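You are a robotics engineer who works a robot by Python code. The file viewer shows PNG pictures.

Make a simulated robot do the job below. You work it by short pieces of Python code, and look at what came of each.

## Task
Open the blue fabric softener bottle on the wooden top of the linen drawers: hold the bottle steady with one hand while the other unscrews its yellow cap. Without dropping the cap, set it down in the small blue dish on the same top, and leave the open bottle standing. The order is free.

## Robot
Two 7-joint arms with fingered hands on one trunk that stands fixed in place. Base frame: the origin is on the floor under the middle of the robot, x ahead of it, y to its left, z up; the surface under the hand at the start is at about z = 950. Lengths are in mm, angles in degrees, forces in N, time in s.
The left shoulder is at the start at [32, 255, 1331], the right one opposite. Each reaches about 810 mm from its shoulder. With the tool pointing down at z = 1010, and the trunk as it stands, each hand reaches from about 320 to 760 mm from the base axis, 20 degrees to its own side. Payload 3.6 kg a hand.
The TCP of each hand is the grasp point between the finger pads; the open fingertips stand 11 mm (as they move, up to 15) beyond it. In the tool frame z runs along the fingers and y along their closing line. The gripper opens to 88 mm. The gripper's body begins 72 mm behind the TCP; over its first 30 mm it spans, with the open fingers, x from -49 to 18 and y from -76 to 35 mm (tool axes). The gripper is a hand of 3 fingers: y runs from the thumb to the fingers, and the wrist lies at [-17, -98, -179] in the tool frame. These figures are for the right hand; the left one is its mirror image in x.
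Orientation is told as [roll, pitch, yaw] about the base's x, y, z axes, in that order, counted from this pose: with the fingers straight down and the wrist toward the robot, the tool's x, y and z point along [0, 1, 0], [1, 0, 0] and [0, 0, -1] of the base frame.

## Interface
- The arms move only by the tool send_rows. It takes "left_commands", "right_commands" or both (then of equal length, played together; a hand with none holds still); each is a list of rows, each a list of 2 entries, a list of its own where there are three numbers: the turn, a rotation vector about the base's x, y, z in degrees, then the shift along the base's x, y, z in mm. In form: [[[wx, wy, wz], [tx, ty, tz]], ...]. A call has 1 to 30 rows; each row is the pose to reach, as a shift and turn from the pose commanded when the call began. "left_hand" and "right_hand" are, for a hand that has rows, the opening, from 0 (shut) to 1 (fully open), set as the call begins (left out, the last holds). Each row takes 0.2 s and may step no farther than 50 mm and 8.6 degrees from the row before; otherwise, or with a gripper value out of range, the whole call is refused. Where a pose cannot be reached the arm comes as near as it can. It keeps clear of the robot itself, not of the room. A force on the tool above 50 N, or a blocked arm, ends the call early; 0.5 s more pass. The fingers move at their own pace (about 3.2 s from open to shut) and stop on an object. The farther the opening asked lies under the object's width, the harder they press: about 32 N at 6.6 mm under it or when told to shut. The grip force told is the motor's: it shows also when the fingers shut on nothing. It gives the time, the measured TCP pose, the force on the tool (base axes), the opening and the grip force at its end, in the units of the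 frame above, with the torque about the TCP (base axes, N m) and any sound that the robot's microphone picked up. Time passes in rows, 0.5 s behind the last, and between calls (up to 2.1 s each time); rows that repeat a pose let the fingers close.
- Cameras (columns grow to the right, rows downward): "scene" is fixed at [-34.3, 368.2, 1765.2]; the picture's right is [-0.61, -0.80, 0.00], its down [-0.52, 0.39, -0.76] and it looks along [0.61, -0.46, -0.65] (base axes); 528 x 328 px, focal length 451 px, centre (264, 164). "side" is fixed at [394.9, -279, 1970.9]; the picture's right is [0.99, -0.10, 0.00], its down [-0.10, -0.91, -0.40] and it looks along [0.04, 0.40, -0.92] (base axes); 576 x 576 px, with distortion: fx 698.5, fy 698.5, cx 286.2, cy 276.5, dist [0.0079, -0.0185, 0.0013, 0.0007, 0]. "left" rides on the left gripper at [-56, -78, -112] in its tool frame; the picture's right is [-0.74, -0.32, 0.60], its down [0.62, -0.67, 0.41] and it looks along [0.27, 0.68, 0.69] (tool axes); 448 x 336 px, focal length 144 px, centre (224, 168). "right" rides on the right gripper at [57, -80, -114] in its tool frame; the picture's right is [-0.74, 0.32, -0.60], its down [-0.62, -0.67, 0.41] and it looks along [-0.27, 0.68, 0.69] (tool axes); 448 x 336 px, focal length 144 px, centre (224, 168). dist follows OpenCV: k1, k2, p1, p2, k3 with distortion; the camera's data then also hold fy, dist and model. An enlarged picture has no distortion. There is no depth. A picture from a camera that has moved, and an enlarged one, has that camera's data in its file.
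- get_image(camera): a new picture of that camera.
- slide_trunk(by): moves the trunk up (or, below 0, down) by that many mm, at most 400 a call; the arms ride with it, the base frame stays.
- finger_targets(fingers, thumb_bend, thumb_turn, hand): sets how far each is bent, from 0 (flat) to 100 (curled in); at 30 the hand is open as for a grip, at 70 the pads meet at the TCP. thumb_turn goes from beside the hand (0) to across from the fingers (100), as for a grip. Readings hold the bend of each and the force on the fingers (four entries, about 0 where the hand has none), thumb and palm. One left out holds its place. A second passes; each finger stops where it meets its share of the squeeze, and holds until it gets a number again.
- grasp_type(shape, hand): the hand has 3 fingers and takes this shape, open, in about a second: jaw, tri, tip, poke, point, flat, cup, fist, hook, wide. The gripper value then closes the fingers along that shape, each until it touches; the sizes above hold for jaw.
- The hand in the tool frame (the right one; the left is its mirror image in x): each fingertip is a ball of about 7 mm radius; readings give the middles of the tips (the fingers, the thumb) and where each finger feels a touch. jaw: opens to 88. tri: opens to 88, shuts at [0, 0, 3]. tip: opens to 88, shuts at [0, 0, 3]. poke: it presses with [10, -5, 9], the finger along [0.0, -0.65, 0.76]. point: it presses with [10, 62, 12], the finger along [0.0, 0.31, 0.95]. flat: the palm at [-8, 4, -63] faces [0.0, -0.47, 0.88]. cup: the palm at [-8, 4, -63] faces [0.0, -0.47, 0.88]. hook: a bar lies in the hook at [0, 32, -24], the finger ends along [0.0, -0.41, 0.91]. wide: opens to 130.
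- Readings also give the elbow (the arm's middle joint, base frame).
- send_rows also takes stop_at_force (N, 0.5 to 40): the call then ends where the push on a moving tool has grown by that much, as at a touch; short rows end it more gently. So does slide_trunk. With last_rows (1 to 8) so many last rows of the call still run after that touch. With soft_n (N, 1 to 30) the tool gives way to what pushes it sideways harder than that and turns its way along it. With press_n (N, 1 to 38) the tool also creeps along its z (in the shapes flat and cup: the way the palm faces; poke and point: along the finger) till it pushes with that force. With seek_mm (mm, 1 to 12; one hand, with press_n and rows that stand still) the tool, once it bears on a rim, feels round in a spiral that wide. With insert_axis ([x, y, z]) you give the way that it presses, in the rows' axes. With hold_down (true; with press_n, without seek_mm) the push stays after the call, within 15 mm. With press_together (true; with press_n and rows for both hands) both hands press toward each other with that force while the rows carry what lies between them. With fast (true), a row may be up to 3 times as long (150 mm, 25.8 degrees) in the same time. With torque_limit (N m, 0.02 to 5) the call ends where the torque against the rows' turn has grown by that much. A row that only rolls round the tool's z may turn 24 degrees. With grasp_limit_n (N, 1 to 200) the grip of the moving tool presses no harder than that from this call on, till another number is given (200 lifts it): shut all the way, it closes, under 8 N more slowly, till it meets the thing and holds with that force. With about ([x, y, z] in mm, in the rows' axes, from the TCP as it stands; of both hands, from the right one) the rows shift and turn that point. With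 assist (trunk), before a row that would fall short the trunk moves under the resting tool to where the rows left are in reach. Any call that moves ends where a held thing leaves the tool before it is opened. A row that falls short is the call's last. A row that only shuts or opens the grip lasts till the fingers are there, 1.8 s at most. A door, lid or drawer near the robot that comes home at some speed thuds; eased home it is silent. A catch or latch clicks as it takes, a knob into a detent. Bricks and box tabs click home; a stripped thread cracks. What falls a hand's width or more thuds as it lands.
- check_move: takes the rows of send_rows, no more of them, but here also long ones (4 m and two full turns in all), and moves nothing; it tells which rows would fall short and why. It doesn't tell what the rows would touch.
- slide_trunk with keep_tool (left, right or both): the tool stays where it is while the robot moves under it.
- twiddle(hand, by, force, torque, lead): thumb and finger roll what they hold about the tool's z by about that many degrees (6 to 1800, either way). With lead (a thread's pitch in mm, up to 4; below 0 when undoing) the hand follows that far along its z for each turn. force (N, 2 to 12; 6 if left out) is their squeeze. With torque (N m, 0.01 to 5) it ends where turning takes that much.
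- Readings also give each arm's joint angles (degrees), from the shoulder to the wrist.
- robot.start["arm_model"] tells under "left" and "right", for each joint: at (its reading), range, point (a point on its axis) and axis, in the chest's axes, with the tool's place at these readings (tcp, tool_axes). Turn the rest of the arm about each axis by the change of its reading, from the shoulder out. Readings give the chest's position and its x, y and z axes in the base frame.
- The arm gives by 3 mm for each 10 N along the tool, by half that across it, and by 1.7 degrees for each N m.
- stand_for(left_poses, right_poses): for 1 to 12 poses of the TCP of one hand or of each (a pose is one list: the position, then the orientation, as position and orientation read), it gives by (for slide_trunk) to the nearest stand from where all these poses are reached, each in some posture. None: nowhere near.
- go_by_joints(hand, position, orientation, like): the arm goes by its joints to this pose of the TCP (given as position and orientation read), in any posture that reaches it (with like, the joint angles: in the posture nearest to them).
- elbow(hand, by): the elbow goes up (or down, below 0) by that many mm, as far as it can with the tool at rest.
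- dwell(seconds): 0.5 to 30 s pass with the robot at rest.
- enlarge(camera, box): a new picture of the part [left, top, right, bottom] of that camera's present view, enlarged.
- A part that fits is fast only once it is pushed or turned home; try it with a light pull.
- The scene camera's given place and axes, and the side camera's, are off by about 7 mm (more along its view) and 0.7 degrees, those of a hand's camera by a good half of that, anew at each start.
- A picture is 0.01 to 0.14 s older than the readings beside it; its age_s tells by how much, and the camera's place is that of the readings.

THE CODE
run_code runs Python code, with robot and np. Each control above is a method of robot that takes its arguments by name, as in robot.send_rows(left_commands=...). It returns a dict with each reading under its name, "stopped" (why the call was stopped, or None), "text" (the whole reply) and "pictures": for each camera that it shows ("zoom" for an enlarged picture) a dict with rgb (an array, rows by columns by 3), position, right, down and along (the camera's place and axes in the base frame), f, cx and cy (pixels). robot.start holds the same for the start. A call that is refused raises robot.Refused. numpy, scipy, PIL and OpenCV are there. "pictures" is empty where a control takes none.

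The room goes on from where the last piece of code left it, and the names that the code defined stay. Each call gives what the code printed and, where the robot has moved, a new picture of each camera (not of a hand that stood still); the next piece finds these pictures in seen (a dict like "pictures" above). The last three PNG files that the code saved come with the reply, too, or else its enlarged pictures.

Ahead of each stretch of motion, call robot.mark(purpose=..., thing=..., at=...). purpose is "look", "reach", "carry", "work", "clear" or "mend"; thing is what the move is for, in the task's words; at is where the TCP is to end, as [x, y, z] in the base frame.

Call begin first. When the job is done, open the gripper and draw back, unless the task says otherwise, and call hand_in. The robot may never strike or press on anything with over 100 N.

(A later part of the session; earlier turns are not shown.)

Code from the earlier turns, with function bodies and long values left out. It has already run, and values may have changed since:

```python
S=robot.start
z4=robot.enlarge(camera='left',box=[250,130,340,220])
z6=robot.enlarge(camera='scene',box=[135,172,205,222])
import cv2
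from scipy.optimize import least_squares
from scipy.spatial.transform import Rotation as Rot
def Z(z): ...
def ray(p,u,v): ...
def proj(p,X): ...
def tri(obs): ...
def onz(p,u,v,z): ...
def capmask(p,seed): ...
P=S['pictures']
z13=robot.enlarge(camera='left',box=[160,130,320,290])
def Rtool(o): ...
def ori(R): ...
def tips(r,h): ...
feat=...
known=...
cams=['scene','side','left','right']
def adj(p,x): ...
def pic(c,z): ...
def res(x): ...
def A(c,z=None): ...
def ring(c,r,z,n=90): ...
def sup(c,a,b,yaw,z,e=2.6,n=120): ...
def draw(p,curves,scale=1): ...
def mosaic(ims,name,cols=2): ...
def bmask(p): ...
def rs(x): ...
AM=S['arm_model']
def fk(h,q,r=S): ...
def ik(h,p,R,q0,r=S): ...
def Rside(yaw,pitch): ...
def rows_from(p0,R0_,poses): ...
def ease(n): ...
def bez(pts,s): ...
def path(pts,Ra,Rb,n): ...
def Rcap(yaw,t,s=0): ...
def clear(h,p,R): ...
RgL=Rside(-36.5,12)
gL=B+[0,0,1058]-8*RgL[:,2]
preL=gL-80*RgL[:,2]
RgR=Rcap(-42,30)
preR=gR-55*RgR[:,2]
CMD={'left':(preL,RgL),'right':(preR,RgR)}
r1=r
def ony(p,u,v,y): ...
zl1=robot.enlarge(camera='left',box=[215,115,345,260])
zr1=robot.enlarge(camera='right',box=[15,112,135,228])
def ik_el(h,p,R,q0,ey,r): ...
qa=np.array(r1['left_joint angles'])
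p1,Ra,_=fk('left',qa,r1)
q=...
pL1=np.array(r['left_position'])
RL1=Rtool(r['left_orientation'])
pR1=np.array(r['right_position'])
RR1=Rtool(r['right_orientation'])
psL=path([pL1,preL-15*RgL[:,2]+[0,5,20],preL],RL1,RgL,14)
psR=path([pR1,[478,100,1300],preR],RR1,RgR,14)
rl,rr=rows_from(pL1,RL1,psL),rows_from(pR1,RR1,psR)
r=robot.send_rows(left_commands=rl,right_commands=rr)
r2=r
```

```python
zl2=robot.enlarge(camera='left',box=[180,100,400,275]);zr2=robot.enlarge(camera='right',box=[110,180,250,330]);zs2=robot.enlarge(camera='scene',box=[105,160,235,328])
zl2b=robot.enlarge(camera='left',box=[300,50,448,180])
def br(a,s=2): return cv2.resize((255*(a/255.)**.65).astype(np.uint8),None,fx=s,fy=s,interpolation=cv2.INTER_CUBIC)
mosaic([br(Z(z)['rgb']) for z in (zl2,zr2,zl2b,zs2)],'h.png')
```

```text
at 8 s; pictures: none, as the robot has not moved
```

View /workdir/runs/start0/h.png

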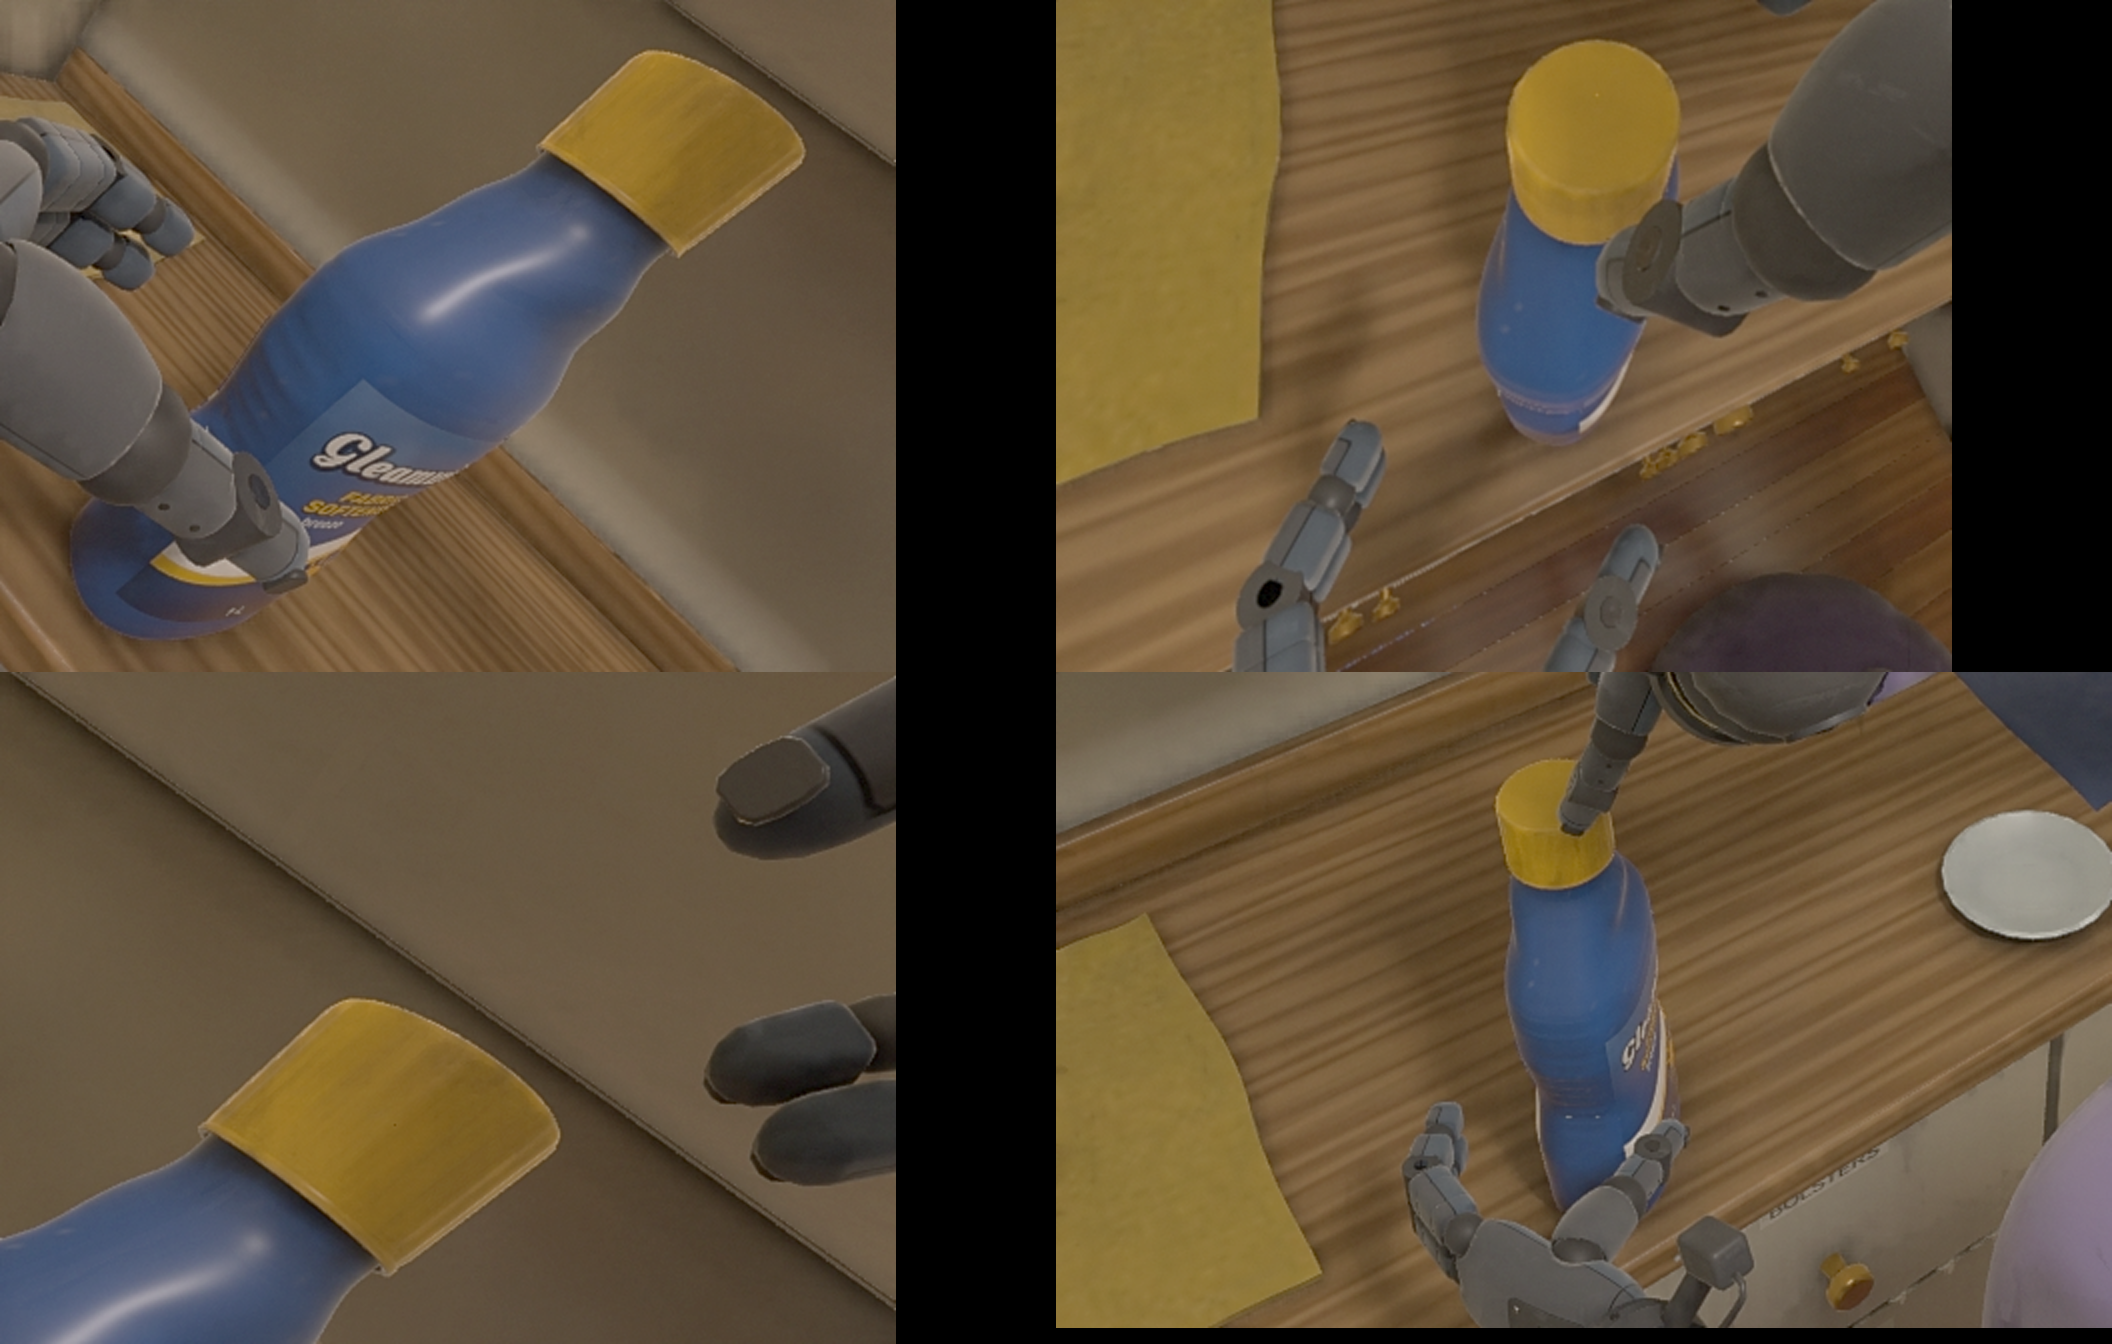

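```python
def adj(p,x):
    q=dict(p);M=np.c_[p['right'],p['down'],p['along']];R=Rot.from_rotvec(M@np.radians(x[3:])).as_matrix()
    q['position']=p['position']+M@x[:3]
    for k in('right','down','along'):q[k]=R@p[k]
    return q
def capcont(z,seed,keep=lambda u,v:True):
    a=cv2.GaussianBlur(Z(z)['rgb'].astype(np.float32),(0,0),.8)
    m=((a[...,2]<0.27*a[...,0])&(a[...,0]>45)).astype(np.uint8)
    m=cv2.morphologyEx(m,cv2.MORPH_OPEN,np.ones((5,5),np.uint8))
    n,lab=cv2.connectedComponents(m);m=(lab==lab[seed[1],seed[0]]).astype(np.uint8)
    ct=max(cv2.findContours(m,cv2.RETR_EXTERNAL,cv2.CHAIN_APPROX_NONE)[0],key=len)[:,0,:]
    ct=np.array([p for p in ct if keep(*p)]);return ct[::max(1,len(ct)//40)]+.5
CC=[('scene',z6,capcont(z6,(205,127))),('left',z4,capcont(z4,(175,90))),('left',zl1,capcont(zl1,(220,60))),('left',zl2b,capcont(zl2b,(190,220))),('right',zr2,capcont(zr2,(268,60),lambda u,v:not(u>272 and v>95))),('right',zr1,capcont(zr1,(170,70),lambda u,v:v>105 and 115<u<262 and v<160))]
tl2,tr2=tips(r2,'left'),tips(r2,'right')
known2=known+[('right',zr2,(1358-1056)/2,444/2,tl2[0]),('right',zr2,(1638-1056)/2,548/2,tl2[2]),('left',zl2b,778/2,(805-672)/2,tr2[2]),('left',zl2b,752/2,(1068-672)/2,tr2[0]),('left',zl2b,800/2,(1147-672)/2,tr2[1]),('scene',zs2,(1445-1056)/2,(1117-672)/2,tl2[0]),('scene',zs2,(1672-1056)/2,(1134-672)/2,tl2[2]),('scene',zs2,(1580-1056)/2,(812-672)/2,tr2[2])]
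feat['cap']=feat['cap'][:4]+[('left',zl1,220,43),('right',zr1,167,69),('right',zr2,(1593-1056)/2,116/2)]
feat['Y2']=feat['Y2'][:2]+[('scene',zs2,(1145-1056)/2,(913-672)/2)]
feat['Y3']=[('scene',zs2,(1323-1056)/2,(1273-672)/2),('right',zr2,(1260-1056)/2,417/2),('left',z13,272,191),('right',zr1,51,189)]
names=list(feat)
X0=np.array([tri([(pic(c,z),u,v) for c,z,u,v in feat[n]])[0] for n in names])
from scipy.spatial import ConvexHull
def sil(p,c,rad,h,ct):
    uv=proj(p,np.r_[ring(c,rad-1.5,c[2],40),ring(c,rad-.3,c[2]-1.5,40),ring(c,rad,c[2]-h,40)]);E=ConvexHull(uv).equations
    return (ct@E[:,:2].T+E[:,2]).max(1)
known_old=known;known=known2
def res2(x):
    C=dict(zip(cams,x[:24].reshape(4,6)));r=list(res(x[:-2]))
    for c_,z,ct in CC: r+=list(sil(adj(Z(z),C[c_]),x[24:27],x[-2],x[-1],ct)/(1.2*Z(z)['f']/P[c_]['f']))
    return np.array(r)
sol=least_squares(res2,np.r_[np.zeros(24),X0.ravel(),24,36],loss='soft_l1')
CAL=dict(zip(cams,sol.x[:24].reshape(4,6)));XF=dict(zip(names,sol.x[24:-2].reshape(-1,3)))
print(CAL,sol.x[-2:]);print(XF)
for c_,z,u,v,Xi in known2: print(c_,proj(A(c_,z),Xi)[0]-[u,v])
c=XF['cap']
cur=[ring(c,sol.x[-2],c[2]),ring(c,sol.x[-2],c[2]-sol.x[-1]),sup(c,55,33,-36.5,1105,2.7),sup(c,47,31,-36.5,1058,2.7),sup(c,54,32,-36.5,958,2.7)]
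mosaic([draw(A('left',zl2),cur,1.7),draw(A('right',zr2),cur,1.7),draw(A('left',zl1),cur,1.7),draw(A('right',zr1),cur,1.7)],'ov2.png')
```

```text
{'scene': array([ 0.97, -5.43, -1.6 , -0.2 , -0.05, -0.54]), 'side': array([ 8.54,  1.99,  0.9 , -0.07,  0.25,  0.24]), 'left': array([  0.99,   0.65, -14.46,   0.22,   0.29,   0.31]), 'right': array([-4.68, -5.58, -5.13, -0.61,  0.11, -0.03])} [25.36 30.93]
{'cap': array([ 529.51,  165.36, 1216.99]), 'dish': array([ 544.  , -136.02,  964.83]), 'A': array([ 836.17, -227.18,  945.3 ]), 'B': array([ 573.87, -216.2 ,  950.77]), 'C': array([ 833.99, -429.77,  942.8 ]), 'Y1': array([550.7 , 552.54, 950.53]), 'Y2': array([850.09, 318.85, 955.48]), 'D1': array([ 578.57, -107.67, 1354.53]), 'D2': array([ 578.62, -112.79, 1353.77]), 'D3': array([ 577.87,  -50.15, 1354.96]), 'D4': array([ 579.02,  -50.04, 1411.09]), 'NEW': array([ 543.46,  120.5 , 1032.11]), 'sun': array([ 523.57,  126.77, 1013.38]), 'Y3': array([548.28, 324.73, 955.47])}
scene [-1.5  -3.66]
scene [-1.3  -0.85]
scene [-1.98 -0.91]
scene [0.35 1.13]
side [ 1.95 -1.05]
side [-3.28  0.28]
right [1.98 2.96]
right [-0.46  3.31]
left [ 1.38 -0.24]
left [-3.85  0.28]
left [-1.31 -0.81]
scene [2.48 2.42]
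scene [-0.53  2.73]
scene [-1.49  1.48]
at 8 s; pictures: ov2.png
```

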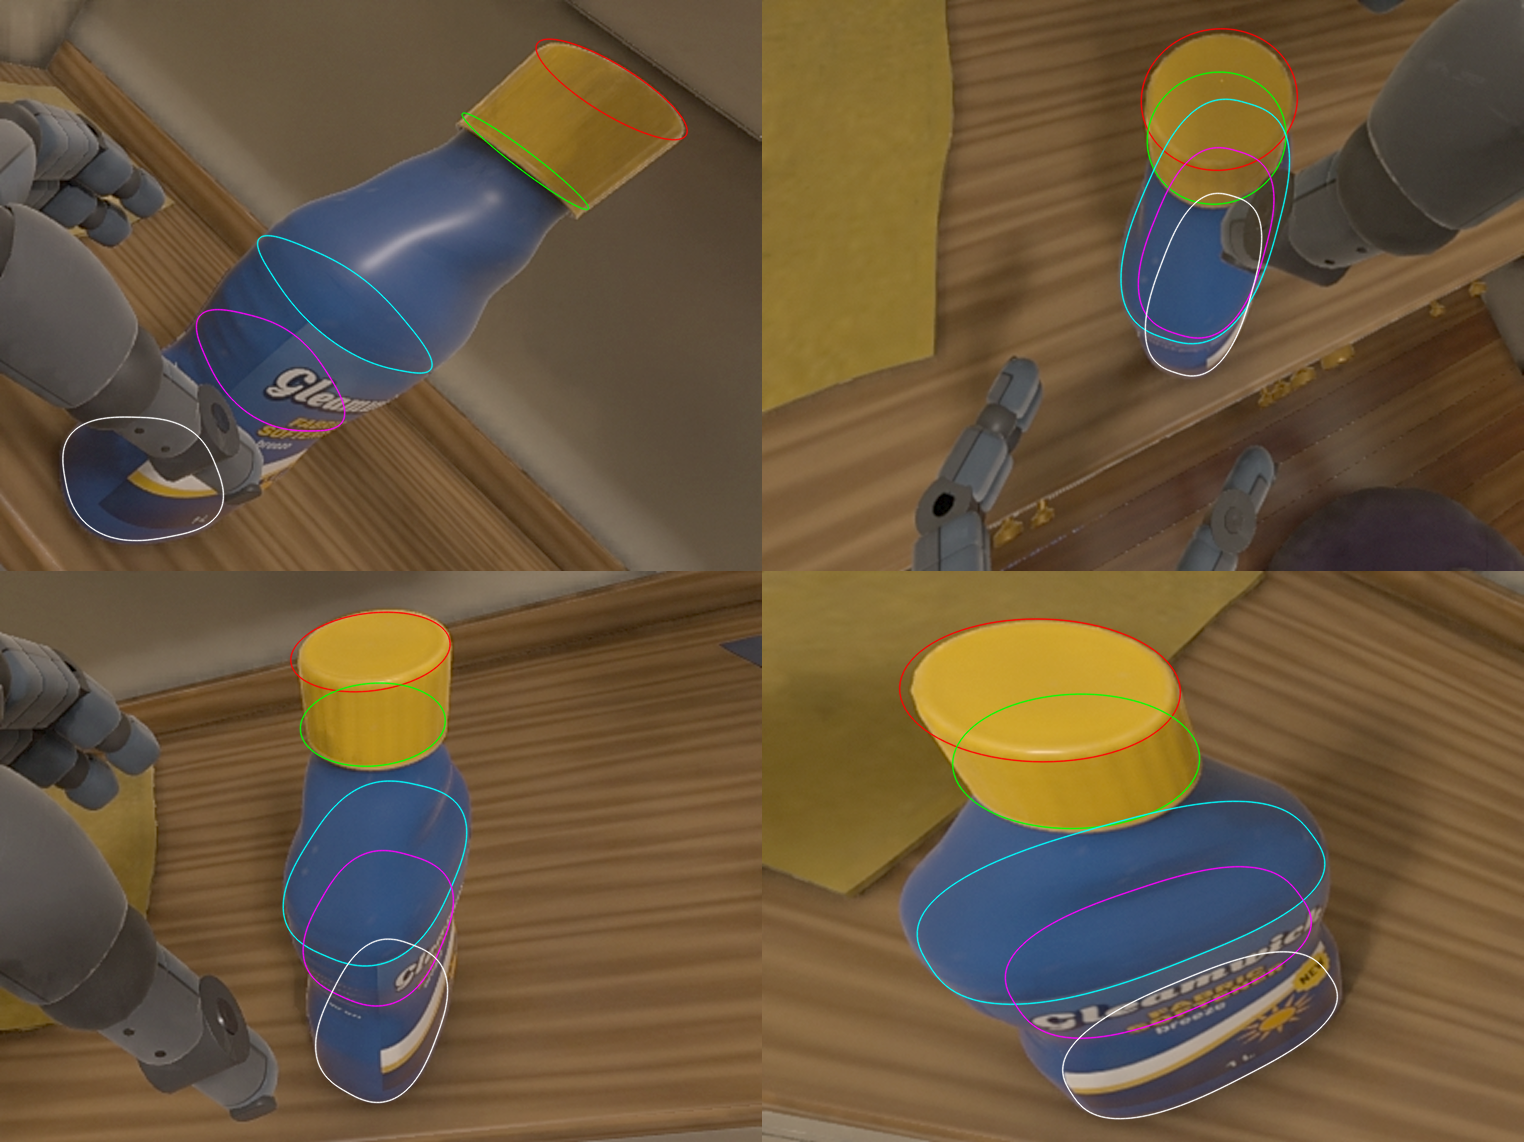

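```python
B=np.array([530.5,165.6,0])
def go(left=None,right=None,**kw):
    a={}
    if left: a['left_commands']=rows_from(*CMD['left'],left)
    if right: a['right_commands']=rows_from(*CMD['right'],right)
    r=robot.send_rows(**a,**kw)
    for h,ps in(('left',left),('right',right)):
        if ps: CMD[h]=(np.array(r[h+'_position']),Rtool(r[h+'_orientation'])) if r['stopped'] else ps[-1]
    return r
gL=B+[0,0,1057]-7*RgL[:,2]
gR=B+[0,0,1200]-5*RgR[:,2]
robot.mark(purpose='reach',thing='blue fabric softener bottle',at=gL.round(0).tolist())
r=go(left=path([preL,gL],RgL,RgL,7))
print(r['text'])
if not r['stopped'] and np.linalg.norm(r['left_wrist_force'])<3:
    robot.mark(purpose='reach',thing='yellow cap',at=gR.round(0).tolist())
    r=go(left=[(gL,RgL)]*8,right=path([preR,gR],RgR,RgR,8),left_hand=0.0)
    print(r['text'])
r3=r
```

```text
time_s: 9.5
left_position: [524.3, 168.9, 1061.0]
left_orientation: [-78.0, 0.0, 53.8]
left_wrist_force: [-0.5, -0.6, 0.3]
left_moment: [0.01, -0.02, -0.02]
left_width: 87.7
left_grip_force: 0.1
left_shape: jaw
left_bend: [30.0, 30.0, 97.0]
left_finger forces: [0.0, 0.0, 0.0, 0.0, 0.1, 0.1]
left_fingertips: [[-9.6, 50.4, 2.8], [9.9, 51.0, 2.2], [0.4, -51.3, 1.2]]
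left_joint angles: [0.3, 6.8, -16.6, 111.9, -30.9, -34.2, 118.3]
left_elbow: [52.9, 282.5, 1019.5]
right_position: [511.6, 143.6, 1251.1]
right_orientation: [29.8, -0.2, -41.8]
right_wrist_force: [-1.1, -0.4, 0.6]
right_moment: [0.01, 0.01, -0.01]
right_width: 70.0
right_grip_force: 0.1
right_shape: jaw
right_bend: [38.0, 39.0, 98.0]
right_finger forces: [0.0, 0.0, 0.0, 0.0, 0.0, 0.0]
right_fingertips: [[9.8, 43.0, 3.5], [-9.5, 42.9, 3.3], [-0.1, -43.5, 2.3]]
right_joint angles: [104.0, -13.0, -90.5, 74.4, -124.0, 94.3, -42.5]
right_elbow: [323.8, -157.6, 1394.0]
left joints allow a turn about the tool's z of: [30.0, -50.0]
trunk travel left (down, up): [-473.0, 284.0]
chest position: [16.1, 1.4, 1330.3]
chest axes: [[0.9994, 0.0, -0.0343], [0.0, 1.0, -0.0008], [0.0343, 0.0008, 0.9994]]
stops so far: 1
time_s: 11.5
left_position: [524.2, 169.4, 1061.0]
left_orientation: [-78.0, 0.1, 53.8]
left_wrist_force: [0.9, 0.9, 0.3]
left_moment: [-0.06, 0.09, 0.01]
left_width: 58.3
left_grip_force: 31.5
left_shape: jaw
left_bend: [45.0, 42.0, 99.0]
left_finger forces: [9.0, 0.3, 0.0, 0.0, 8.4, 0.1]
left_fingertips: [[-11.2, 34.2, 4.4], [10.1, 34.9, 4.2], [0.0, -37.1, 3.4]]
left_touch: [[-9.8, 30.8, 3.8], -, [-0.8, -30.6, 2.7]]
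left_joint angles: [0.2, 6.8, -16.6, 112.0, -30.7, -34.2, 118.2]
left_elbow: [51.5, 283.9, 1018.3]
right_position: [527.0, 162.7, 1205.0]
right_orientation: [29.8, -0.3, -41.8]
right_wrist_force: [0.5, 0.7, -0.6]
right_moment: [0.0, 0.03, 0.01]
right_width: 70.0
right_grip_force: 0.1
right_shape: jaw
right_bend: [38.0, 39.0, 98.0]
right_finger forces: [0.0, 0.1, 0.1, 0.0, 0.0, 0.0]
right_fingertips: [[9.8, 43.0, 3.5], [-9.5, 42.9, 3.3], [-0.1, -43.5, 2.3]]
right_joint angles: [99.3, -17.7, -94.9, 66.2, -127.1, 88.7, -42.7]
right_elbow: [319.1, -132.2, 1366.0]
left joints allow a turn about the tool's z of: [30.0, -50.0]
right joints allow a turn about the tool's z of: [10.0, -180.0]
trunk travel left (down, up): [-473.0, 284.0]
chest position: [15.8, 2.1, 1330.6]
chest axes: [[0.9994, 0.0, -0.0344], [0.0, 1.0, -0.001], [0.0344, 0.001, 0.9994]]
stops so far: 1
at 11 s; pictures: scene, right, left, side
```

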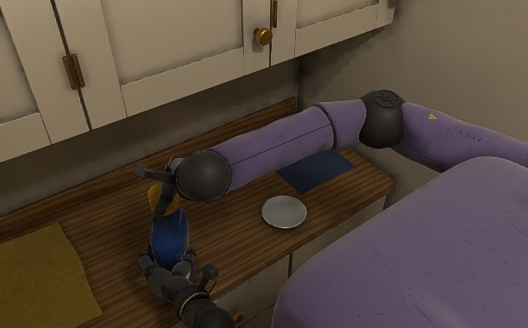

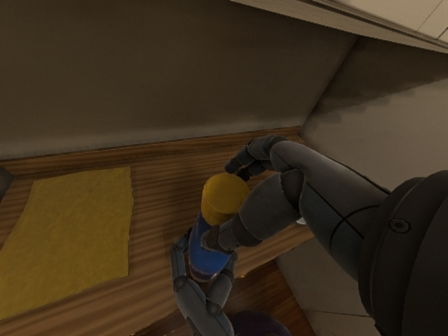

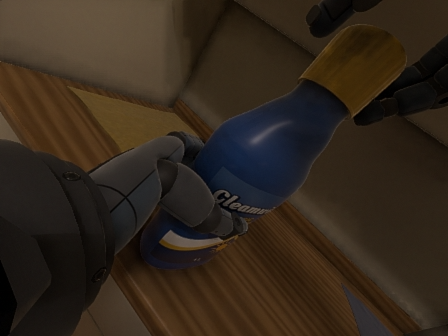

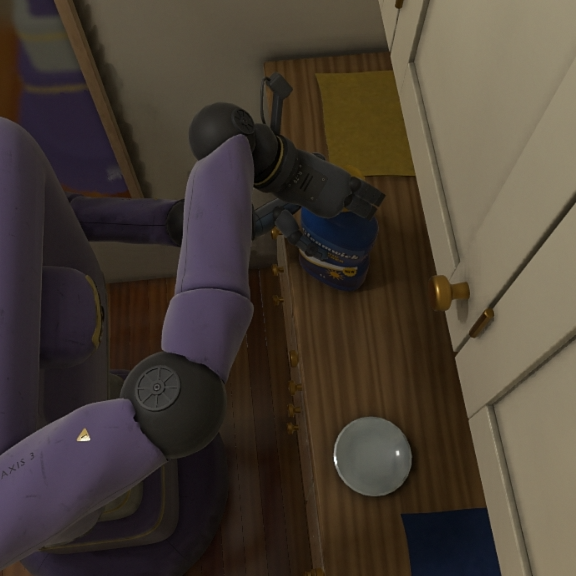

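```python
za=robot.enlarge(camera='left',box=[270,0,448,150]);zb=robot.enlarge(camera='right',box=[160,140,300,290]);zc=robot.enlarge(camera='scene',box=[105,160,235,328]);zd=robot.enlarge(camera='side',box=[270,150,410,300])
print(za['text'])
mosaic([draw(A('left',za),cur,1.7),draw(A('right',zb),cur,1.7),draw(A('scene',zc),cur,1.7),draw(A('side',zd),cur,1)],'ov3.png')
```

```text
2.24 times; it has an f, cx and cy of its own
at 11 s; pictures: ov3.png
```

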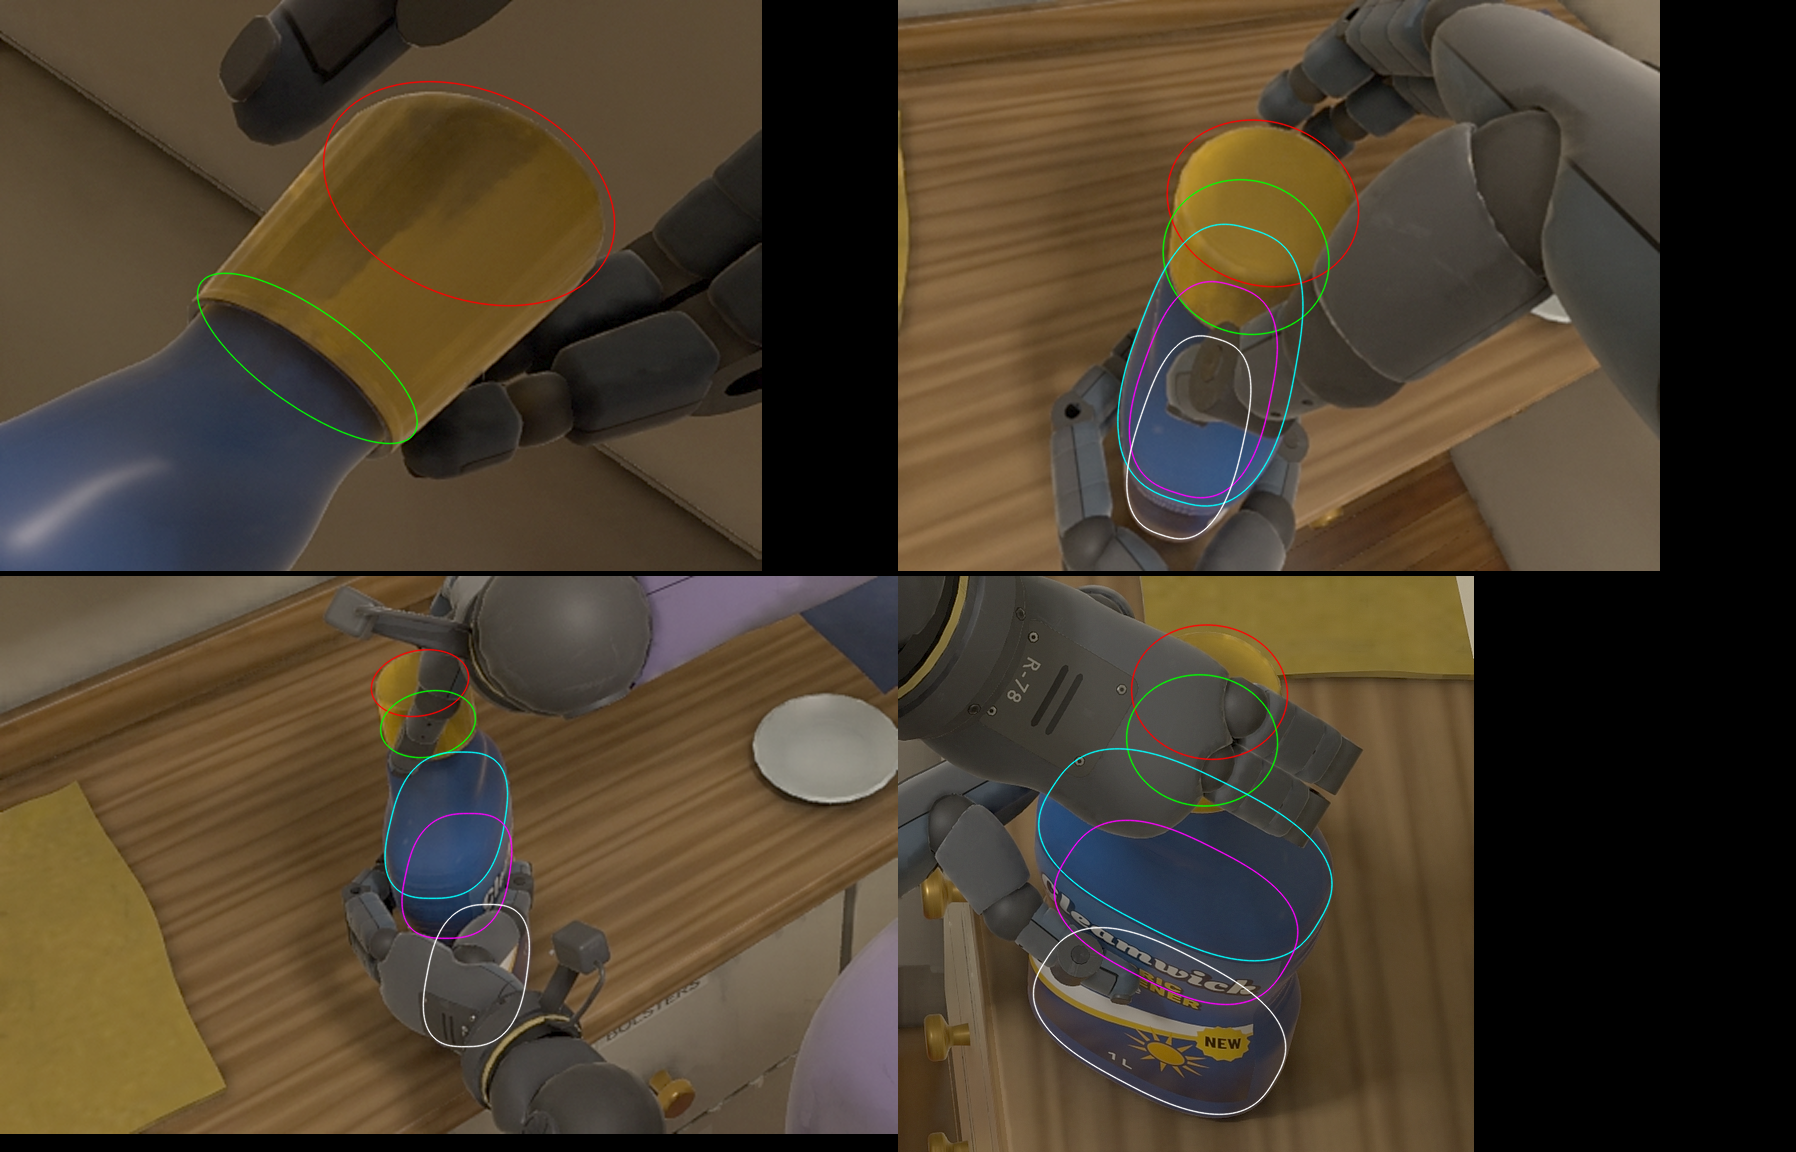

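```python
def show(r,hs=('left','right')):
    for h in hs:
        print(h[0],'p',r[h+'_position'],'o',r[h+'_orientation'],'F',r[h+'_wrist_force'],'M',r[h+'_moment'],'w',r[h+'_width'],'ff',r[h+'_finger forces'],'\n   tips',r[h+'_fingertips'],'touch',r.get(h+'_touch'),'\n   q',r[h+'_joint angles'],'el',r[h+'_elbow'])
    print([l for l in r['text'].split('\n') if not l.startswith(('left_','right_','chest','trunk'))])
robot.mark(purpose='reach',thing='yellow cap',at=gR.round(0).tolist())
r=go(right=[(gR,RgR)]*7,right_hand=0.0)
print(r['text']);r4=r
```

```text
time_s: 14.2
left_position: [523.8, 168.9, 1061.0]
left_orientation: [-78.0, 0.3, 53.7]
left_wrist_force: [-0.2, 0.0, 0.3]
left_mean force: [-0.66, 0.05, 0.22]
left_moment: [-0.13, 0.08, 0.02]
left_width: 49.5
left_grip_force: 31.8
left_shape: jaw
left_bend: [46.0, 49.0, 100.0]
left_finger forces: [27.8, 2.1, 0.0, 0.0, 31.0, 0.0]
left_fingertips: [[-10.8, 34.7, 4.1], [9.9, 34.0, 3.8], [0.2, -34.7, 2.7]]
left_touch: [[-9.5, 30.2, 3.9], [8.8, 28.0, 4.0], [-0.3, -31.0, 3.1]]
left_joint angles: [0.2, 6.8, -16.6, 112.0, -30.6, -34.4, 118.2]
left_elbow: [51.5, 283.9, 1018.3]
right_position: [527.2, 162.2, 1205.4]
right_orientation: [29.8, -0.2, -41.7]
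right_wrist_force: [-0.5, 0.2, 0.6]
right_mean force: [0.44, -0.18, 0.02]
right_moment: [-0.05, 0.0, 0.01]
right_width: 35.6
right_grip_force: 31.9
right_shape: jaw
right_bend: [51.0, 60.0, 100.0]
right_finger forces: [12.5, 20.0, 0.0, 0.0, 32.0, 0.0]
right_fingertips: [[10.0, 28.2, 3.2], [-9.8, 27.3, 3.0], [1.0, -28.1, 2.6]]
right_touch: [[9.0, 24.1, 2.5], [-9.5, 24.1, 4.0], [0.6, -24.3, 1.2]]
right_joint angles: [99.3, -17.6, -94.8, 66.1, -127.0, 88.7, -42.8]
right_elbow: [319.1, -132.2, 1366.0]
right joints allow a turn about the tool's z of: [10.0, -180.0]
trunk travel left (down, up): [-473.0, 284.0]
chest position: [15.6, 1.8, 1330.6]
chest axes: [[0.9994, 0.0, -0.0343], [0.0, 1.0, -0.0009], [0.0343, 0.0009, 0.9994]]
stops so far: 1
at 14 s; pictures: scene, right, left, side
```

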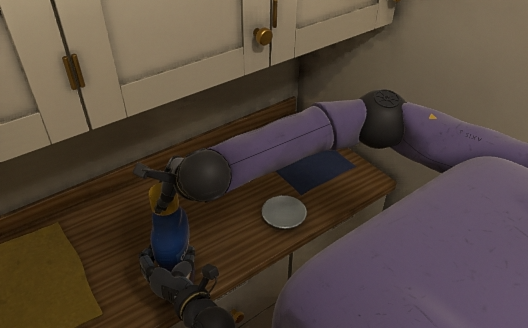

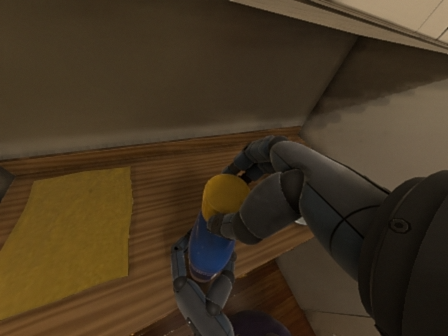

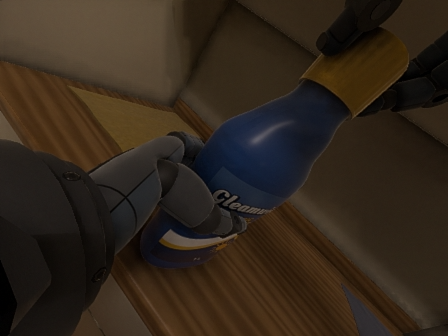

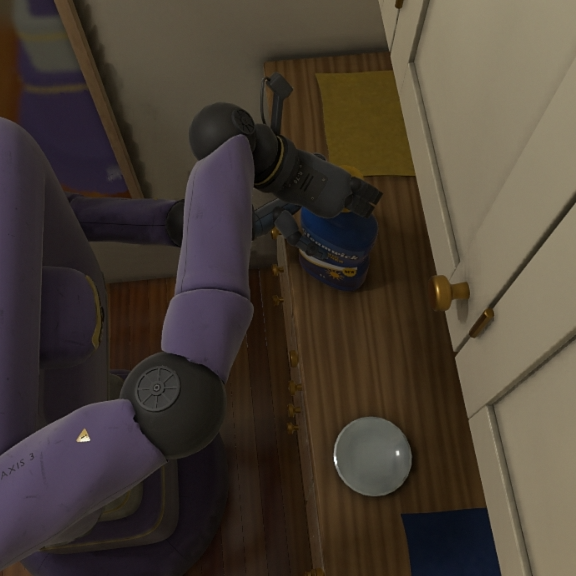

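```python
def capcentre(r):
    T=np.array([t for t in r['right_touch'] if not isinstance(t,str) and t is not None],float)
    X=np.array(r['right_position'])+T@Rtool(r['right_orientation']).T
    s=least_squares(lambda x:np.hypot(X[:,0]-x[0],X[:,1]-x[1])-x[2],[530,165,24]).x
    Y=tips(r,'right');s2=least_squares(lambda x:np.hypot(Y[:,0]-x[0],Y[:,1]-x[1])-x[2],[530,165,24]).x
    return s,s2,X[:,2]
print(capcentre(r4))
def cpose(yaw,z):
    R=Rcap(yaw,30);return (B+[0,0,z]-5*R[:,2],R)
def turn(y0,y1,z0,z1,n): return [cpose(y0+(y1-y0)*s,z0+(z1-z0)*s) for s in ease(n)]
print(robot.check_move(right_commands=rows_from(*CMD['right'],turn(-42,30,1200,1200.7,13)))['text'])
robot.mark(purpose='work',thing='yellow cap',at=cpose(30,1200.7)[0].round(0).tolist())
r=go(right=turn(-42,-17,1200,1200.2,7),torque_limit=2.0)
show(r);r5=r
ok=not r['stopped'] and abs(r['right_moment'][2])<0.35 and np.linalg.norm(r['right_wrist_force'])<8
if ok:
    r=go(right=turn(-17,30,1200.2,1200.7,9),torque_limit=1.5);show(r);r6=r
```

```text
(array([528.47, 162.86,  24.81]), array([529.57, 164.09,  28.62]), array([1207.79, 1197.29, 1204.57]))
every row is in reach
right fingertips at the last pose, as now bent (base frame): [[549.0, 186.0, 1208.0], [558.0, 171.0, 1198.0], [505.0, 151.0, 1204.0]]
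l p [524.6, 168.8, 1058.9] o [-78.0, 0.2, 54.5] F [-0.1, 1.9, -0.2] M [-0.15, 0.04, 0.39] w 49.2 ff [31.1, 1.7, 0.0, 0.0, 31.3, 0.1] 
   tips [[-10.1, 33.4, 3.0], [9.8, 33.5, 2.6], [0.2, -36.0, 3.1]] touch [[-10.5, 30.2, 4.0], [9.0, 27.8, 4.5], [-1.6, -31.3, 2.6]] 
   q [0.0, 5.9, -16.3, 112.0, -31.7, -34.4, 118.4] el [51.0, 277.6, 1016.7]
r p [528.6, 162.8, 1205.1] o [29.7, -0.3, -17.5] F [0.8, -0.1, 0.0] M [-0.07, -0.02, -0.36] w 34.3 ff [15.8, 16.2, 0.0, 0.0, 31.7, 0.1] 
   tips [[10.0, 28.2, 3.2], [-9.8, 27.3, 3.0], [1.3, -28.8, 3.2]] touch [[8.9, 23.4, 3.4], [-9.5, 24.3, 4.0], [1.7, -23.6, 1.6]] 
   q [98.9, -6.7, -94.3, 77.0, -127.1, 71.5, -60.0] el [336.5, -186.9, 1365.0]
['time_s: 16.1', "right joints allow a turn about the tool's z of: [40.0, -140.0]", 'stops so far: 1']
at 16 s; pictures: scene, right, side
```

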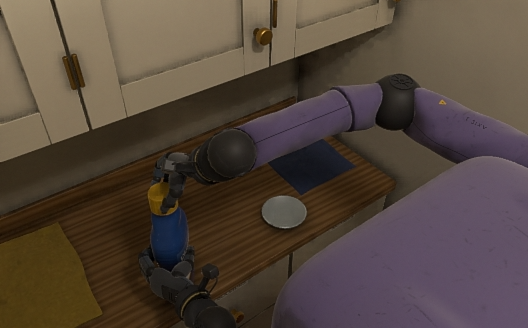

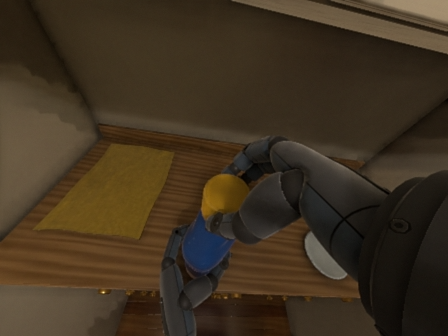

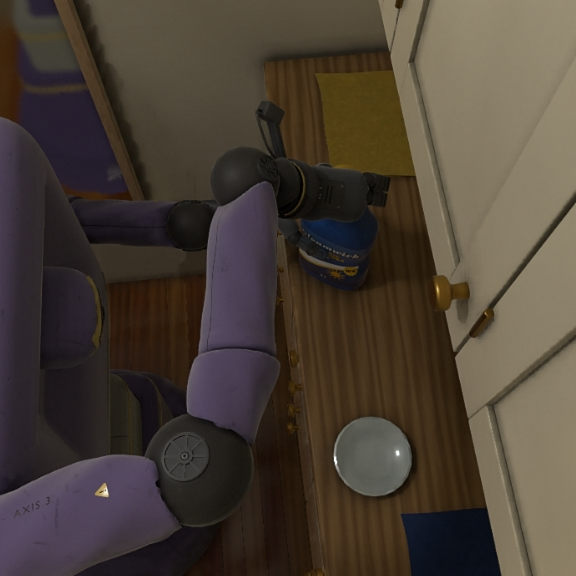

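```python
r=go(right=turn(-17,30,1200.2,1200.7,9),torque_limit=1.2);show(r);r6=r
za=robot.enlarge(camera='left',box=[270,0,448,150]);zb=robot.enlarge(camera='right',box=[160,140,300,290]);zc=robot.enlarge(camera='scene',box=[105,60,335,328]);zd=robot.enlarge(camera='side',box=[250,130,470,350])
mosaic([draw(A('left',za),cur,1.7),draw(A('right',zb),[],1.7),draw(A('scene',zc),cur,1.7),draw(A('side',zd),cur,1)],'ov4.png')
```

```text
l p [525.8, 168.7, 1059.2] o [-78.1, 0.4, 53.8] F [2.5, 1.2, -0.6] M [-0.16, 0.12, 0.09] w 47.8 ff [30.7, 2.2, 0.0, 0.0, 30.8, 0.1] 
   tips [[-10.1, 33.4, 3.0], [9.8, 33.5, 2.6], [0.2, -36.0, 3.1]] touch [[-9.3, 30.4, 3.9], [9.2, 27.7, 3.7], [-0.2, -31.0, 3.1]] 
   q [0.2, 6.6, -16.5, 112.0, -30.7, -34.4, 118.3] el [52.5, 281.6, 1022.3]
r p [530.0, 162.1, 1206.4] o [29.8, -0.3, 30.0] F [-1.9, -0.8, -0.5] M [-0.04, 0.03, -0.04] w 34.5 ff [7.4, 22.4, 0.0, 0.0, 31.6, 0.1] 
   tips [[10.1, 27.3, 3.9], [-10.4, 28.2, 3.6], [-1.2, -29.5, 2.2]] touch [[6.9, 22.9, 2.6], [-8.9, 24.3, 4.4], [-2.1, -24.3, 2.1]] 
   q [92.0, 0.0, -85.4, 65.0, -93.6, 47.7, -134.4] el [341.6, -225.1, 1333.4]
['time_s: 18.3', "right joints allow a turn about the tool's z of: [60.0, -20.0]", 'stops so far: 1']
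at 18 s; pictures: scene, right, side, ov4.png
```

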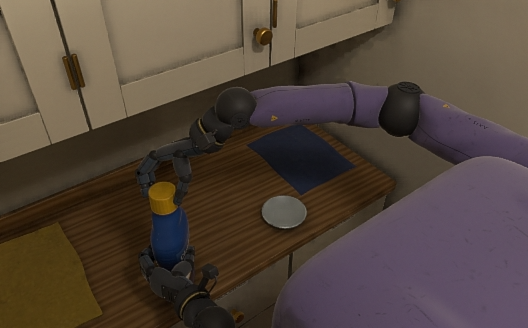

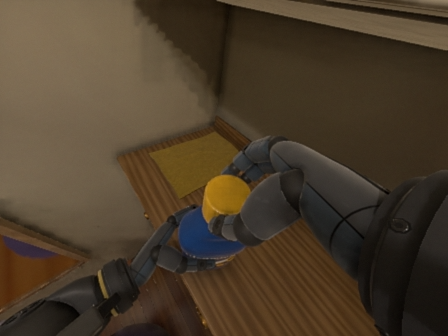

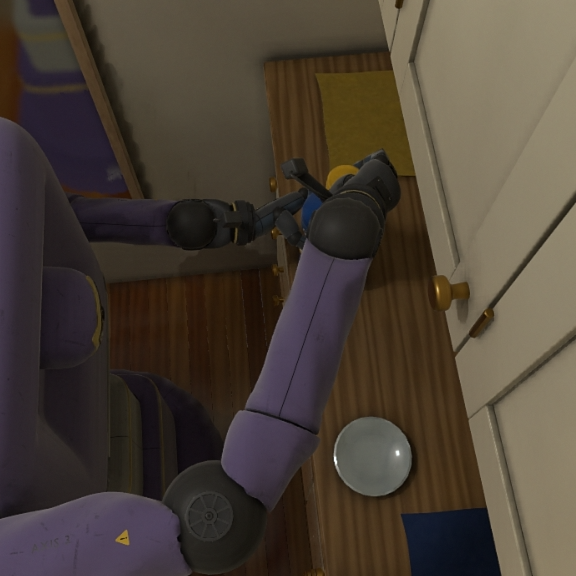

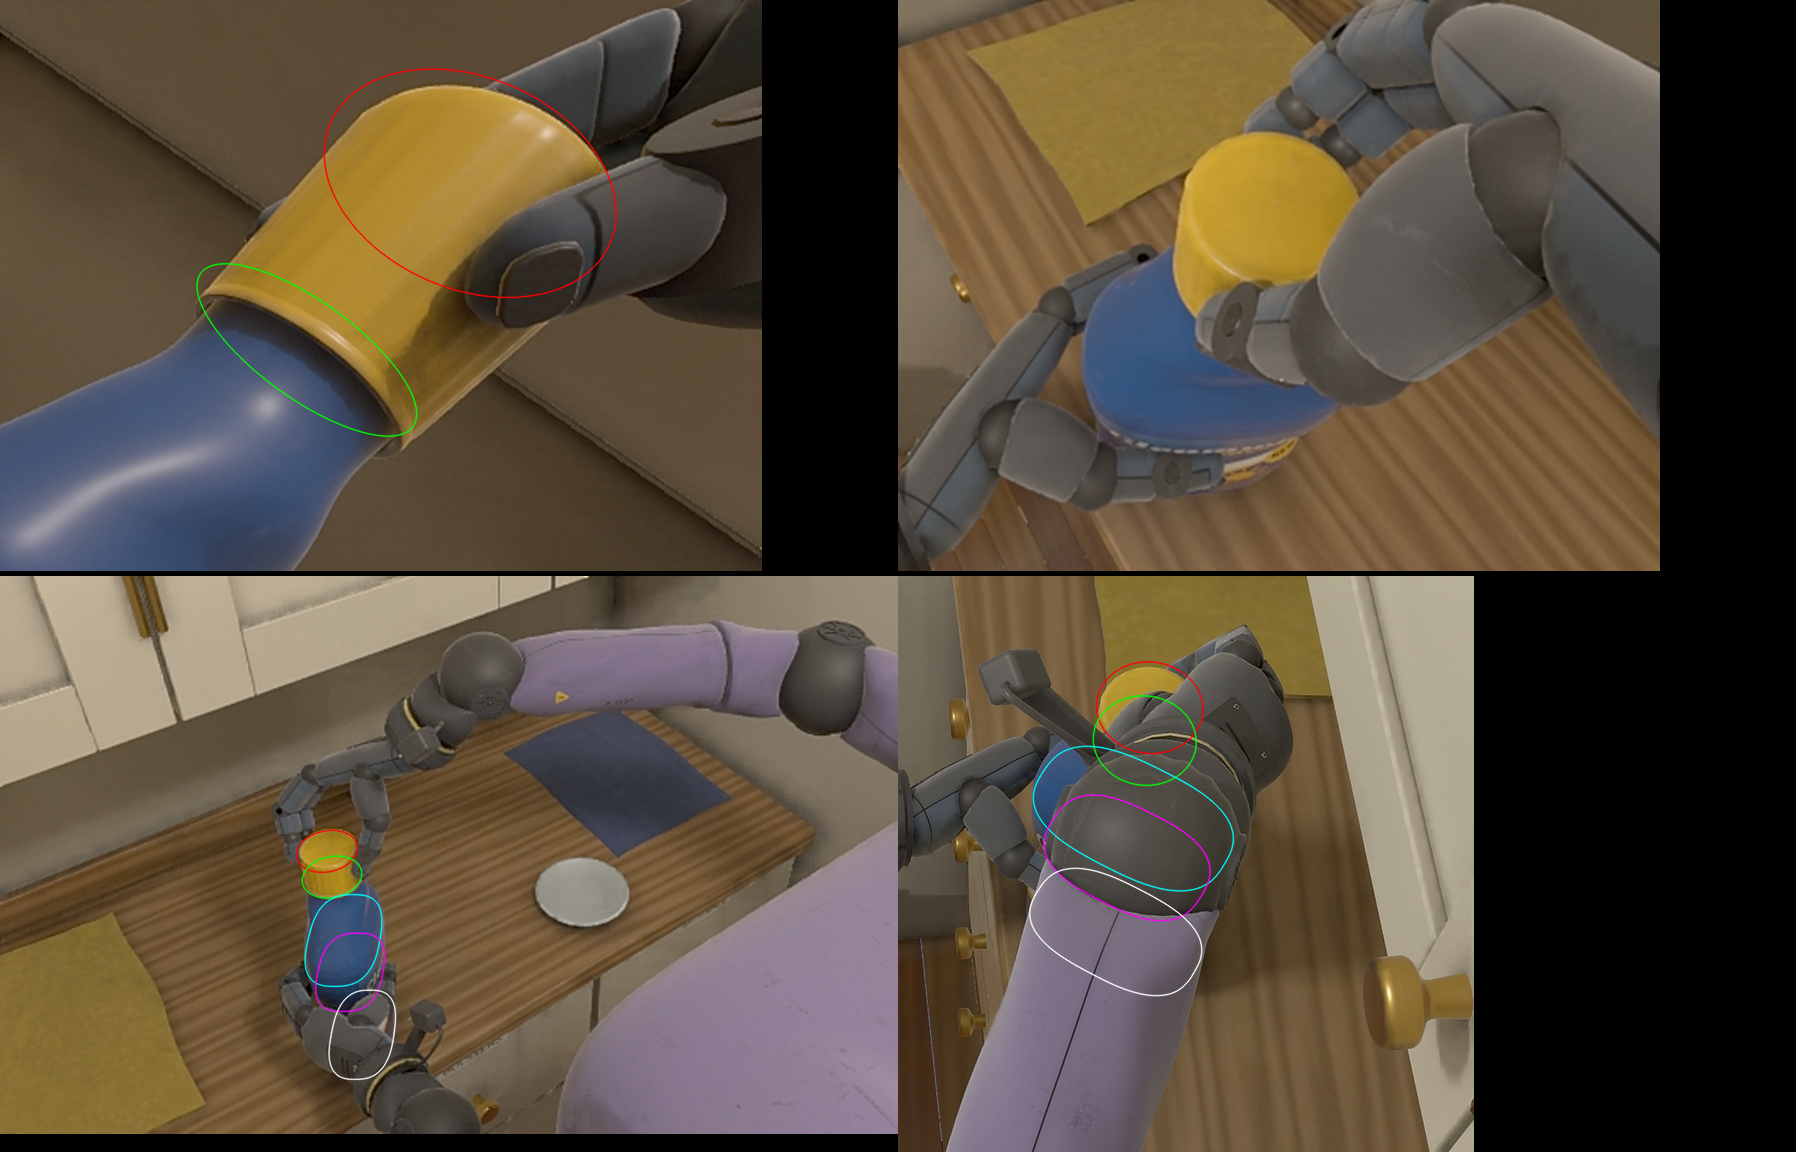

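```python
B=np.array([530.1,165.3,0]);TOT=72;Y0,Y1=-43,31;ycur,zcur=30,1200.7
def stroke(pull=0.,z0=1199.5):
    global TOT,ycur,zcur
    robot.mark(purpose='work',thing='yellow cap',at=cpose(Y1,z0)[0].round(0).tolist())
    r=go(right=[CMD['right']],right_hand=0.70)
    if r['stopped'] or max(r['right_finger forces'])>1 or r['right_width']<54: print('open?');show(r);return None
    r=go(right=turn(ycur,Y0,zcur,z0,13))
    if r['stopped']: show(r);return None
    r=go(right=[CMD['right']],right_hand=0.0,grasp_limit_n=22)
    print('grip',r['time_s'],r['right_position'],r['right_finger forces'],r['right_wrist_force'],r['right_elbow'])
    if r['stopped'] or r['right_finger forces'][4]<5: print('grip?');show(r);return None
    ps=turn(Y0,Y1,z0,z0+.7,13)
    ps=[(p+[0,0,pull*np.clip((i-7)/5,0,1)],R) for i,(p,R) in enumerate(ps)]
    if pull: ps+=[ps[-1]]*2
    r=go(right=ps,torque_limit=1.0)
    TOT+=Y1-Y0;ycur,zcur=Y1,z0+.7+pull
    print('TOTAL',TOT,r.get('right_mean force'),r.get('left_mean force'));show(r)
    return None if r['stopped'] else r
ims=[br(Z(za)['rgb'],1.5)]
for k in range(2):
    r=stroke()
    ims.append(br(Z(robot.enlarge(camera='left',box=[270,0,448,150]))['rgb'],1.5))
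    if r is None or np.linalg.norm(r['right_wrist_force'])>8: break
mosaic(ims,'st1.png',3)
```

```text
grip 24.1 [527.1, 163.3, 1205.9] [10.2, 11.0, 0.0, 0.1, 20.3, 0.1] [-0.6, -0.9, 0.5] [318.5, -127.4, 1359.3]
TOTAL 146 None None
l p [525.6, 168.9, 1058.9] o [-77.9, 0.3, 53.7] F [1.7, 1.6, 0.6] M [-0.09, 0.08, 0.03] w 47.1 ff [30.9, 2.0, 0.0, 0.0, 30.6, 0.1] 
   tips [[-10.1, 33.4, 3.0], [9.8, 33.5, 2.6], [-0.4, -35.8, 2.6]] touch [[-9.6, 30.0, 3.9], [8.9, 28.5, 4.2], [-1.2, -31.0, 3.1]] 
   q [0.3, 6.9, -16.6, 112.4, -30.4, -34.7, 118.1] el [54.2, 282.4, 1021.2]
r p [528.8, 162.1, 1205.5] o [30.1, -0.1, 31.0] F [-1.0, -2.1, 1.6] M [-0.05, 0.04, -0.04] w 39.0 ff [11.7, 9.5, 0.0, 0.1, 22.4, 0.0] 
   tips [[9.8, 29.0, 2.9], [-9.9, 29.1, 2.8], [1.0, -29.4, 3.3]] touch [[8.7, 24.6, 2.5], [-9.2, 23.9, 4.1], [-0.3, -24.0, 2.9]] 
   q [91.1, -0.2, -83.6, 64.3, -93.4, 48.9, -136.6] el [342.0, -222.6, 1327.0]
['time_s: 27.0', "right joints allow a turn about the tool's z of: [60.0, -20.0]", 'stops so far: 1']
grip 33.0 [526.3, 162.8, 1204.5] [13.8, 7.7, 0.1, 0.1, 20.0, 0.1] [1.2, -1.4, 0.2] [316.2, -127.9, 1368.5]
TOTAL 220 None None
l p [524.5, 168.5, 1059.8] o [-78.0, 0.2, 53.7] F [-0.3, 2.0, 0.4] M [-0.1, 0.05, 0.05] w 47.0 ff [29.9, 1.9, 0.0, 0.0, 30.7, 0.1] 
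   tips [[-10.1, 33.4, 3.0], [9.8, 33.5, 2.6], [0.0, -35.6, 3.2]] touch [[-9.8, 30.3, 4.2], [8.7, 28.2, 4.3], [-0.8, -31.3, 3.2]] 
   q [0.0, 6.7, -16.5, 111.9, -30.9, -34.1, 118.3] el [52.2, 282.1, 1018.5]
r p [529.3, 162.2, 1205.5] o [29.9, -0.1, 30.9] F [1.4, -0.9, -1.2] M [-0.02, -0.01, -0.06] w 38.7 ff [14.3, 6.7, 0.1, 0.0, 21.1, 0.1] 
   tips [[10.5, 26.7, 3.1], [-10.9, 26.7, 3.5], [0.3, -29.5, 3.1]] touch [[9.4, 22.3, 2.4], [-8.7, 22.7, 4.0], [1.1, -24.8, 2.7]] 
   q [91.0, -0.3, -84.1, 64.1, -93.2, 48.6, -136.5] el [343.7, -223.9, 1332.2]
['time_s: 36.1', "right joints allow a turn about the tool's z of: [60.0, -20.0]", 'stops so far: 1']
at 36 s; pictures: scene, right, side
```

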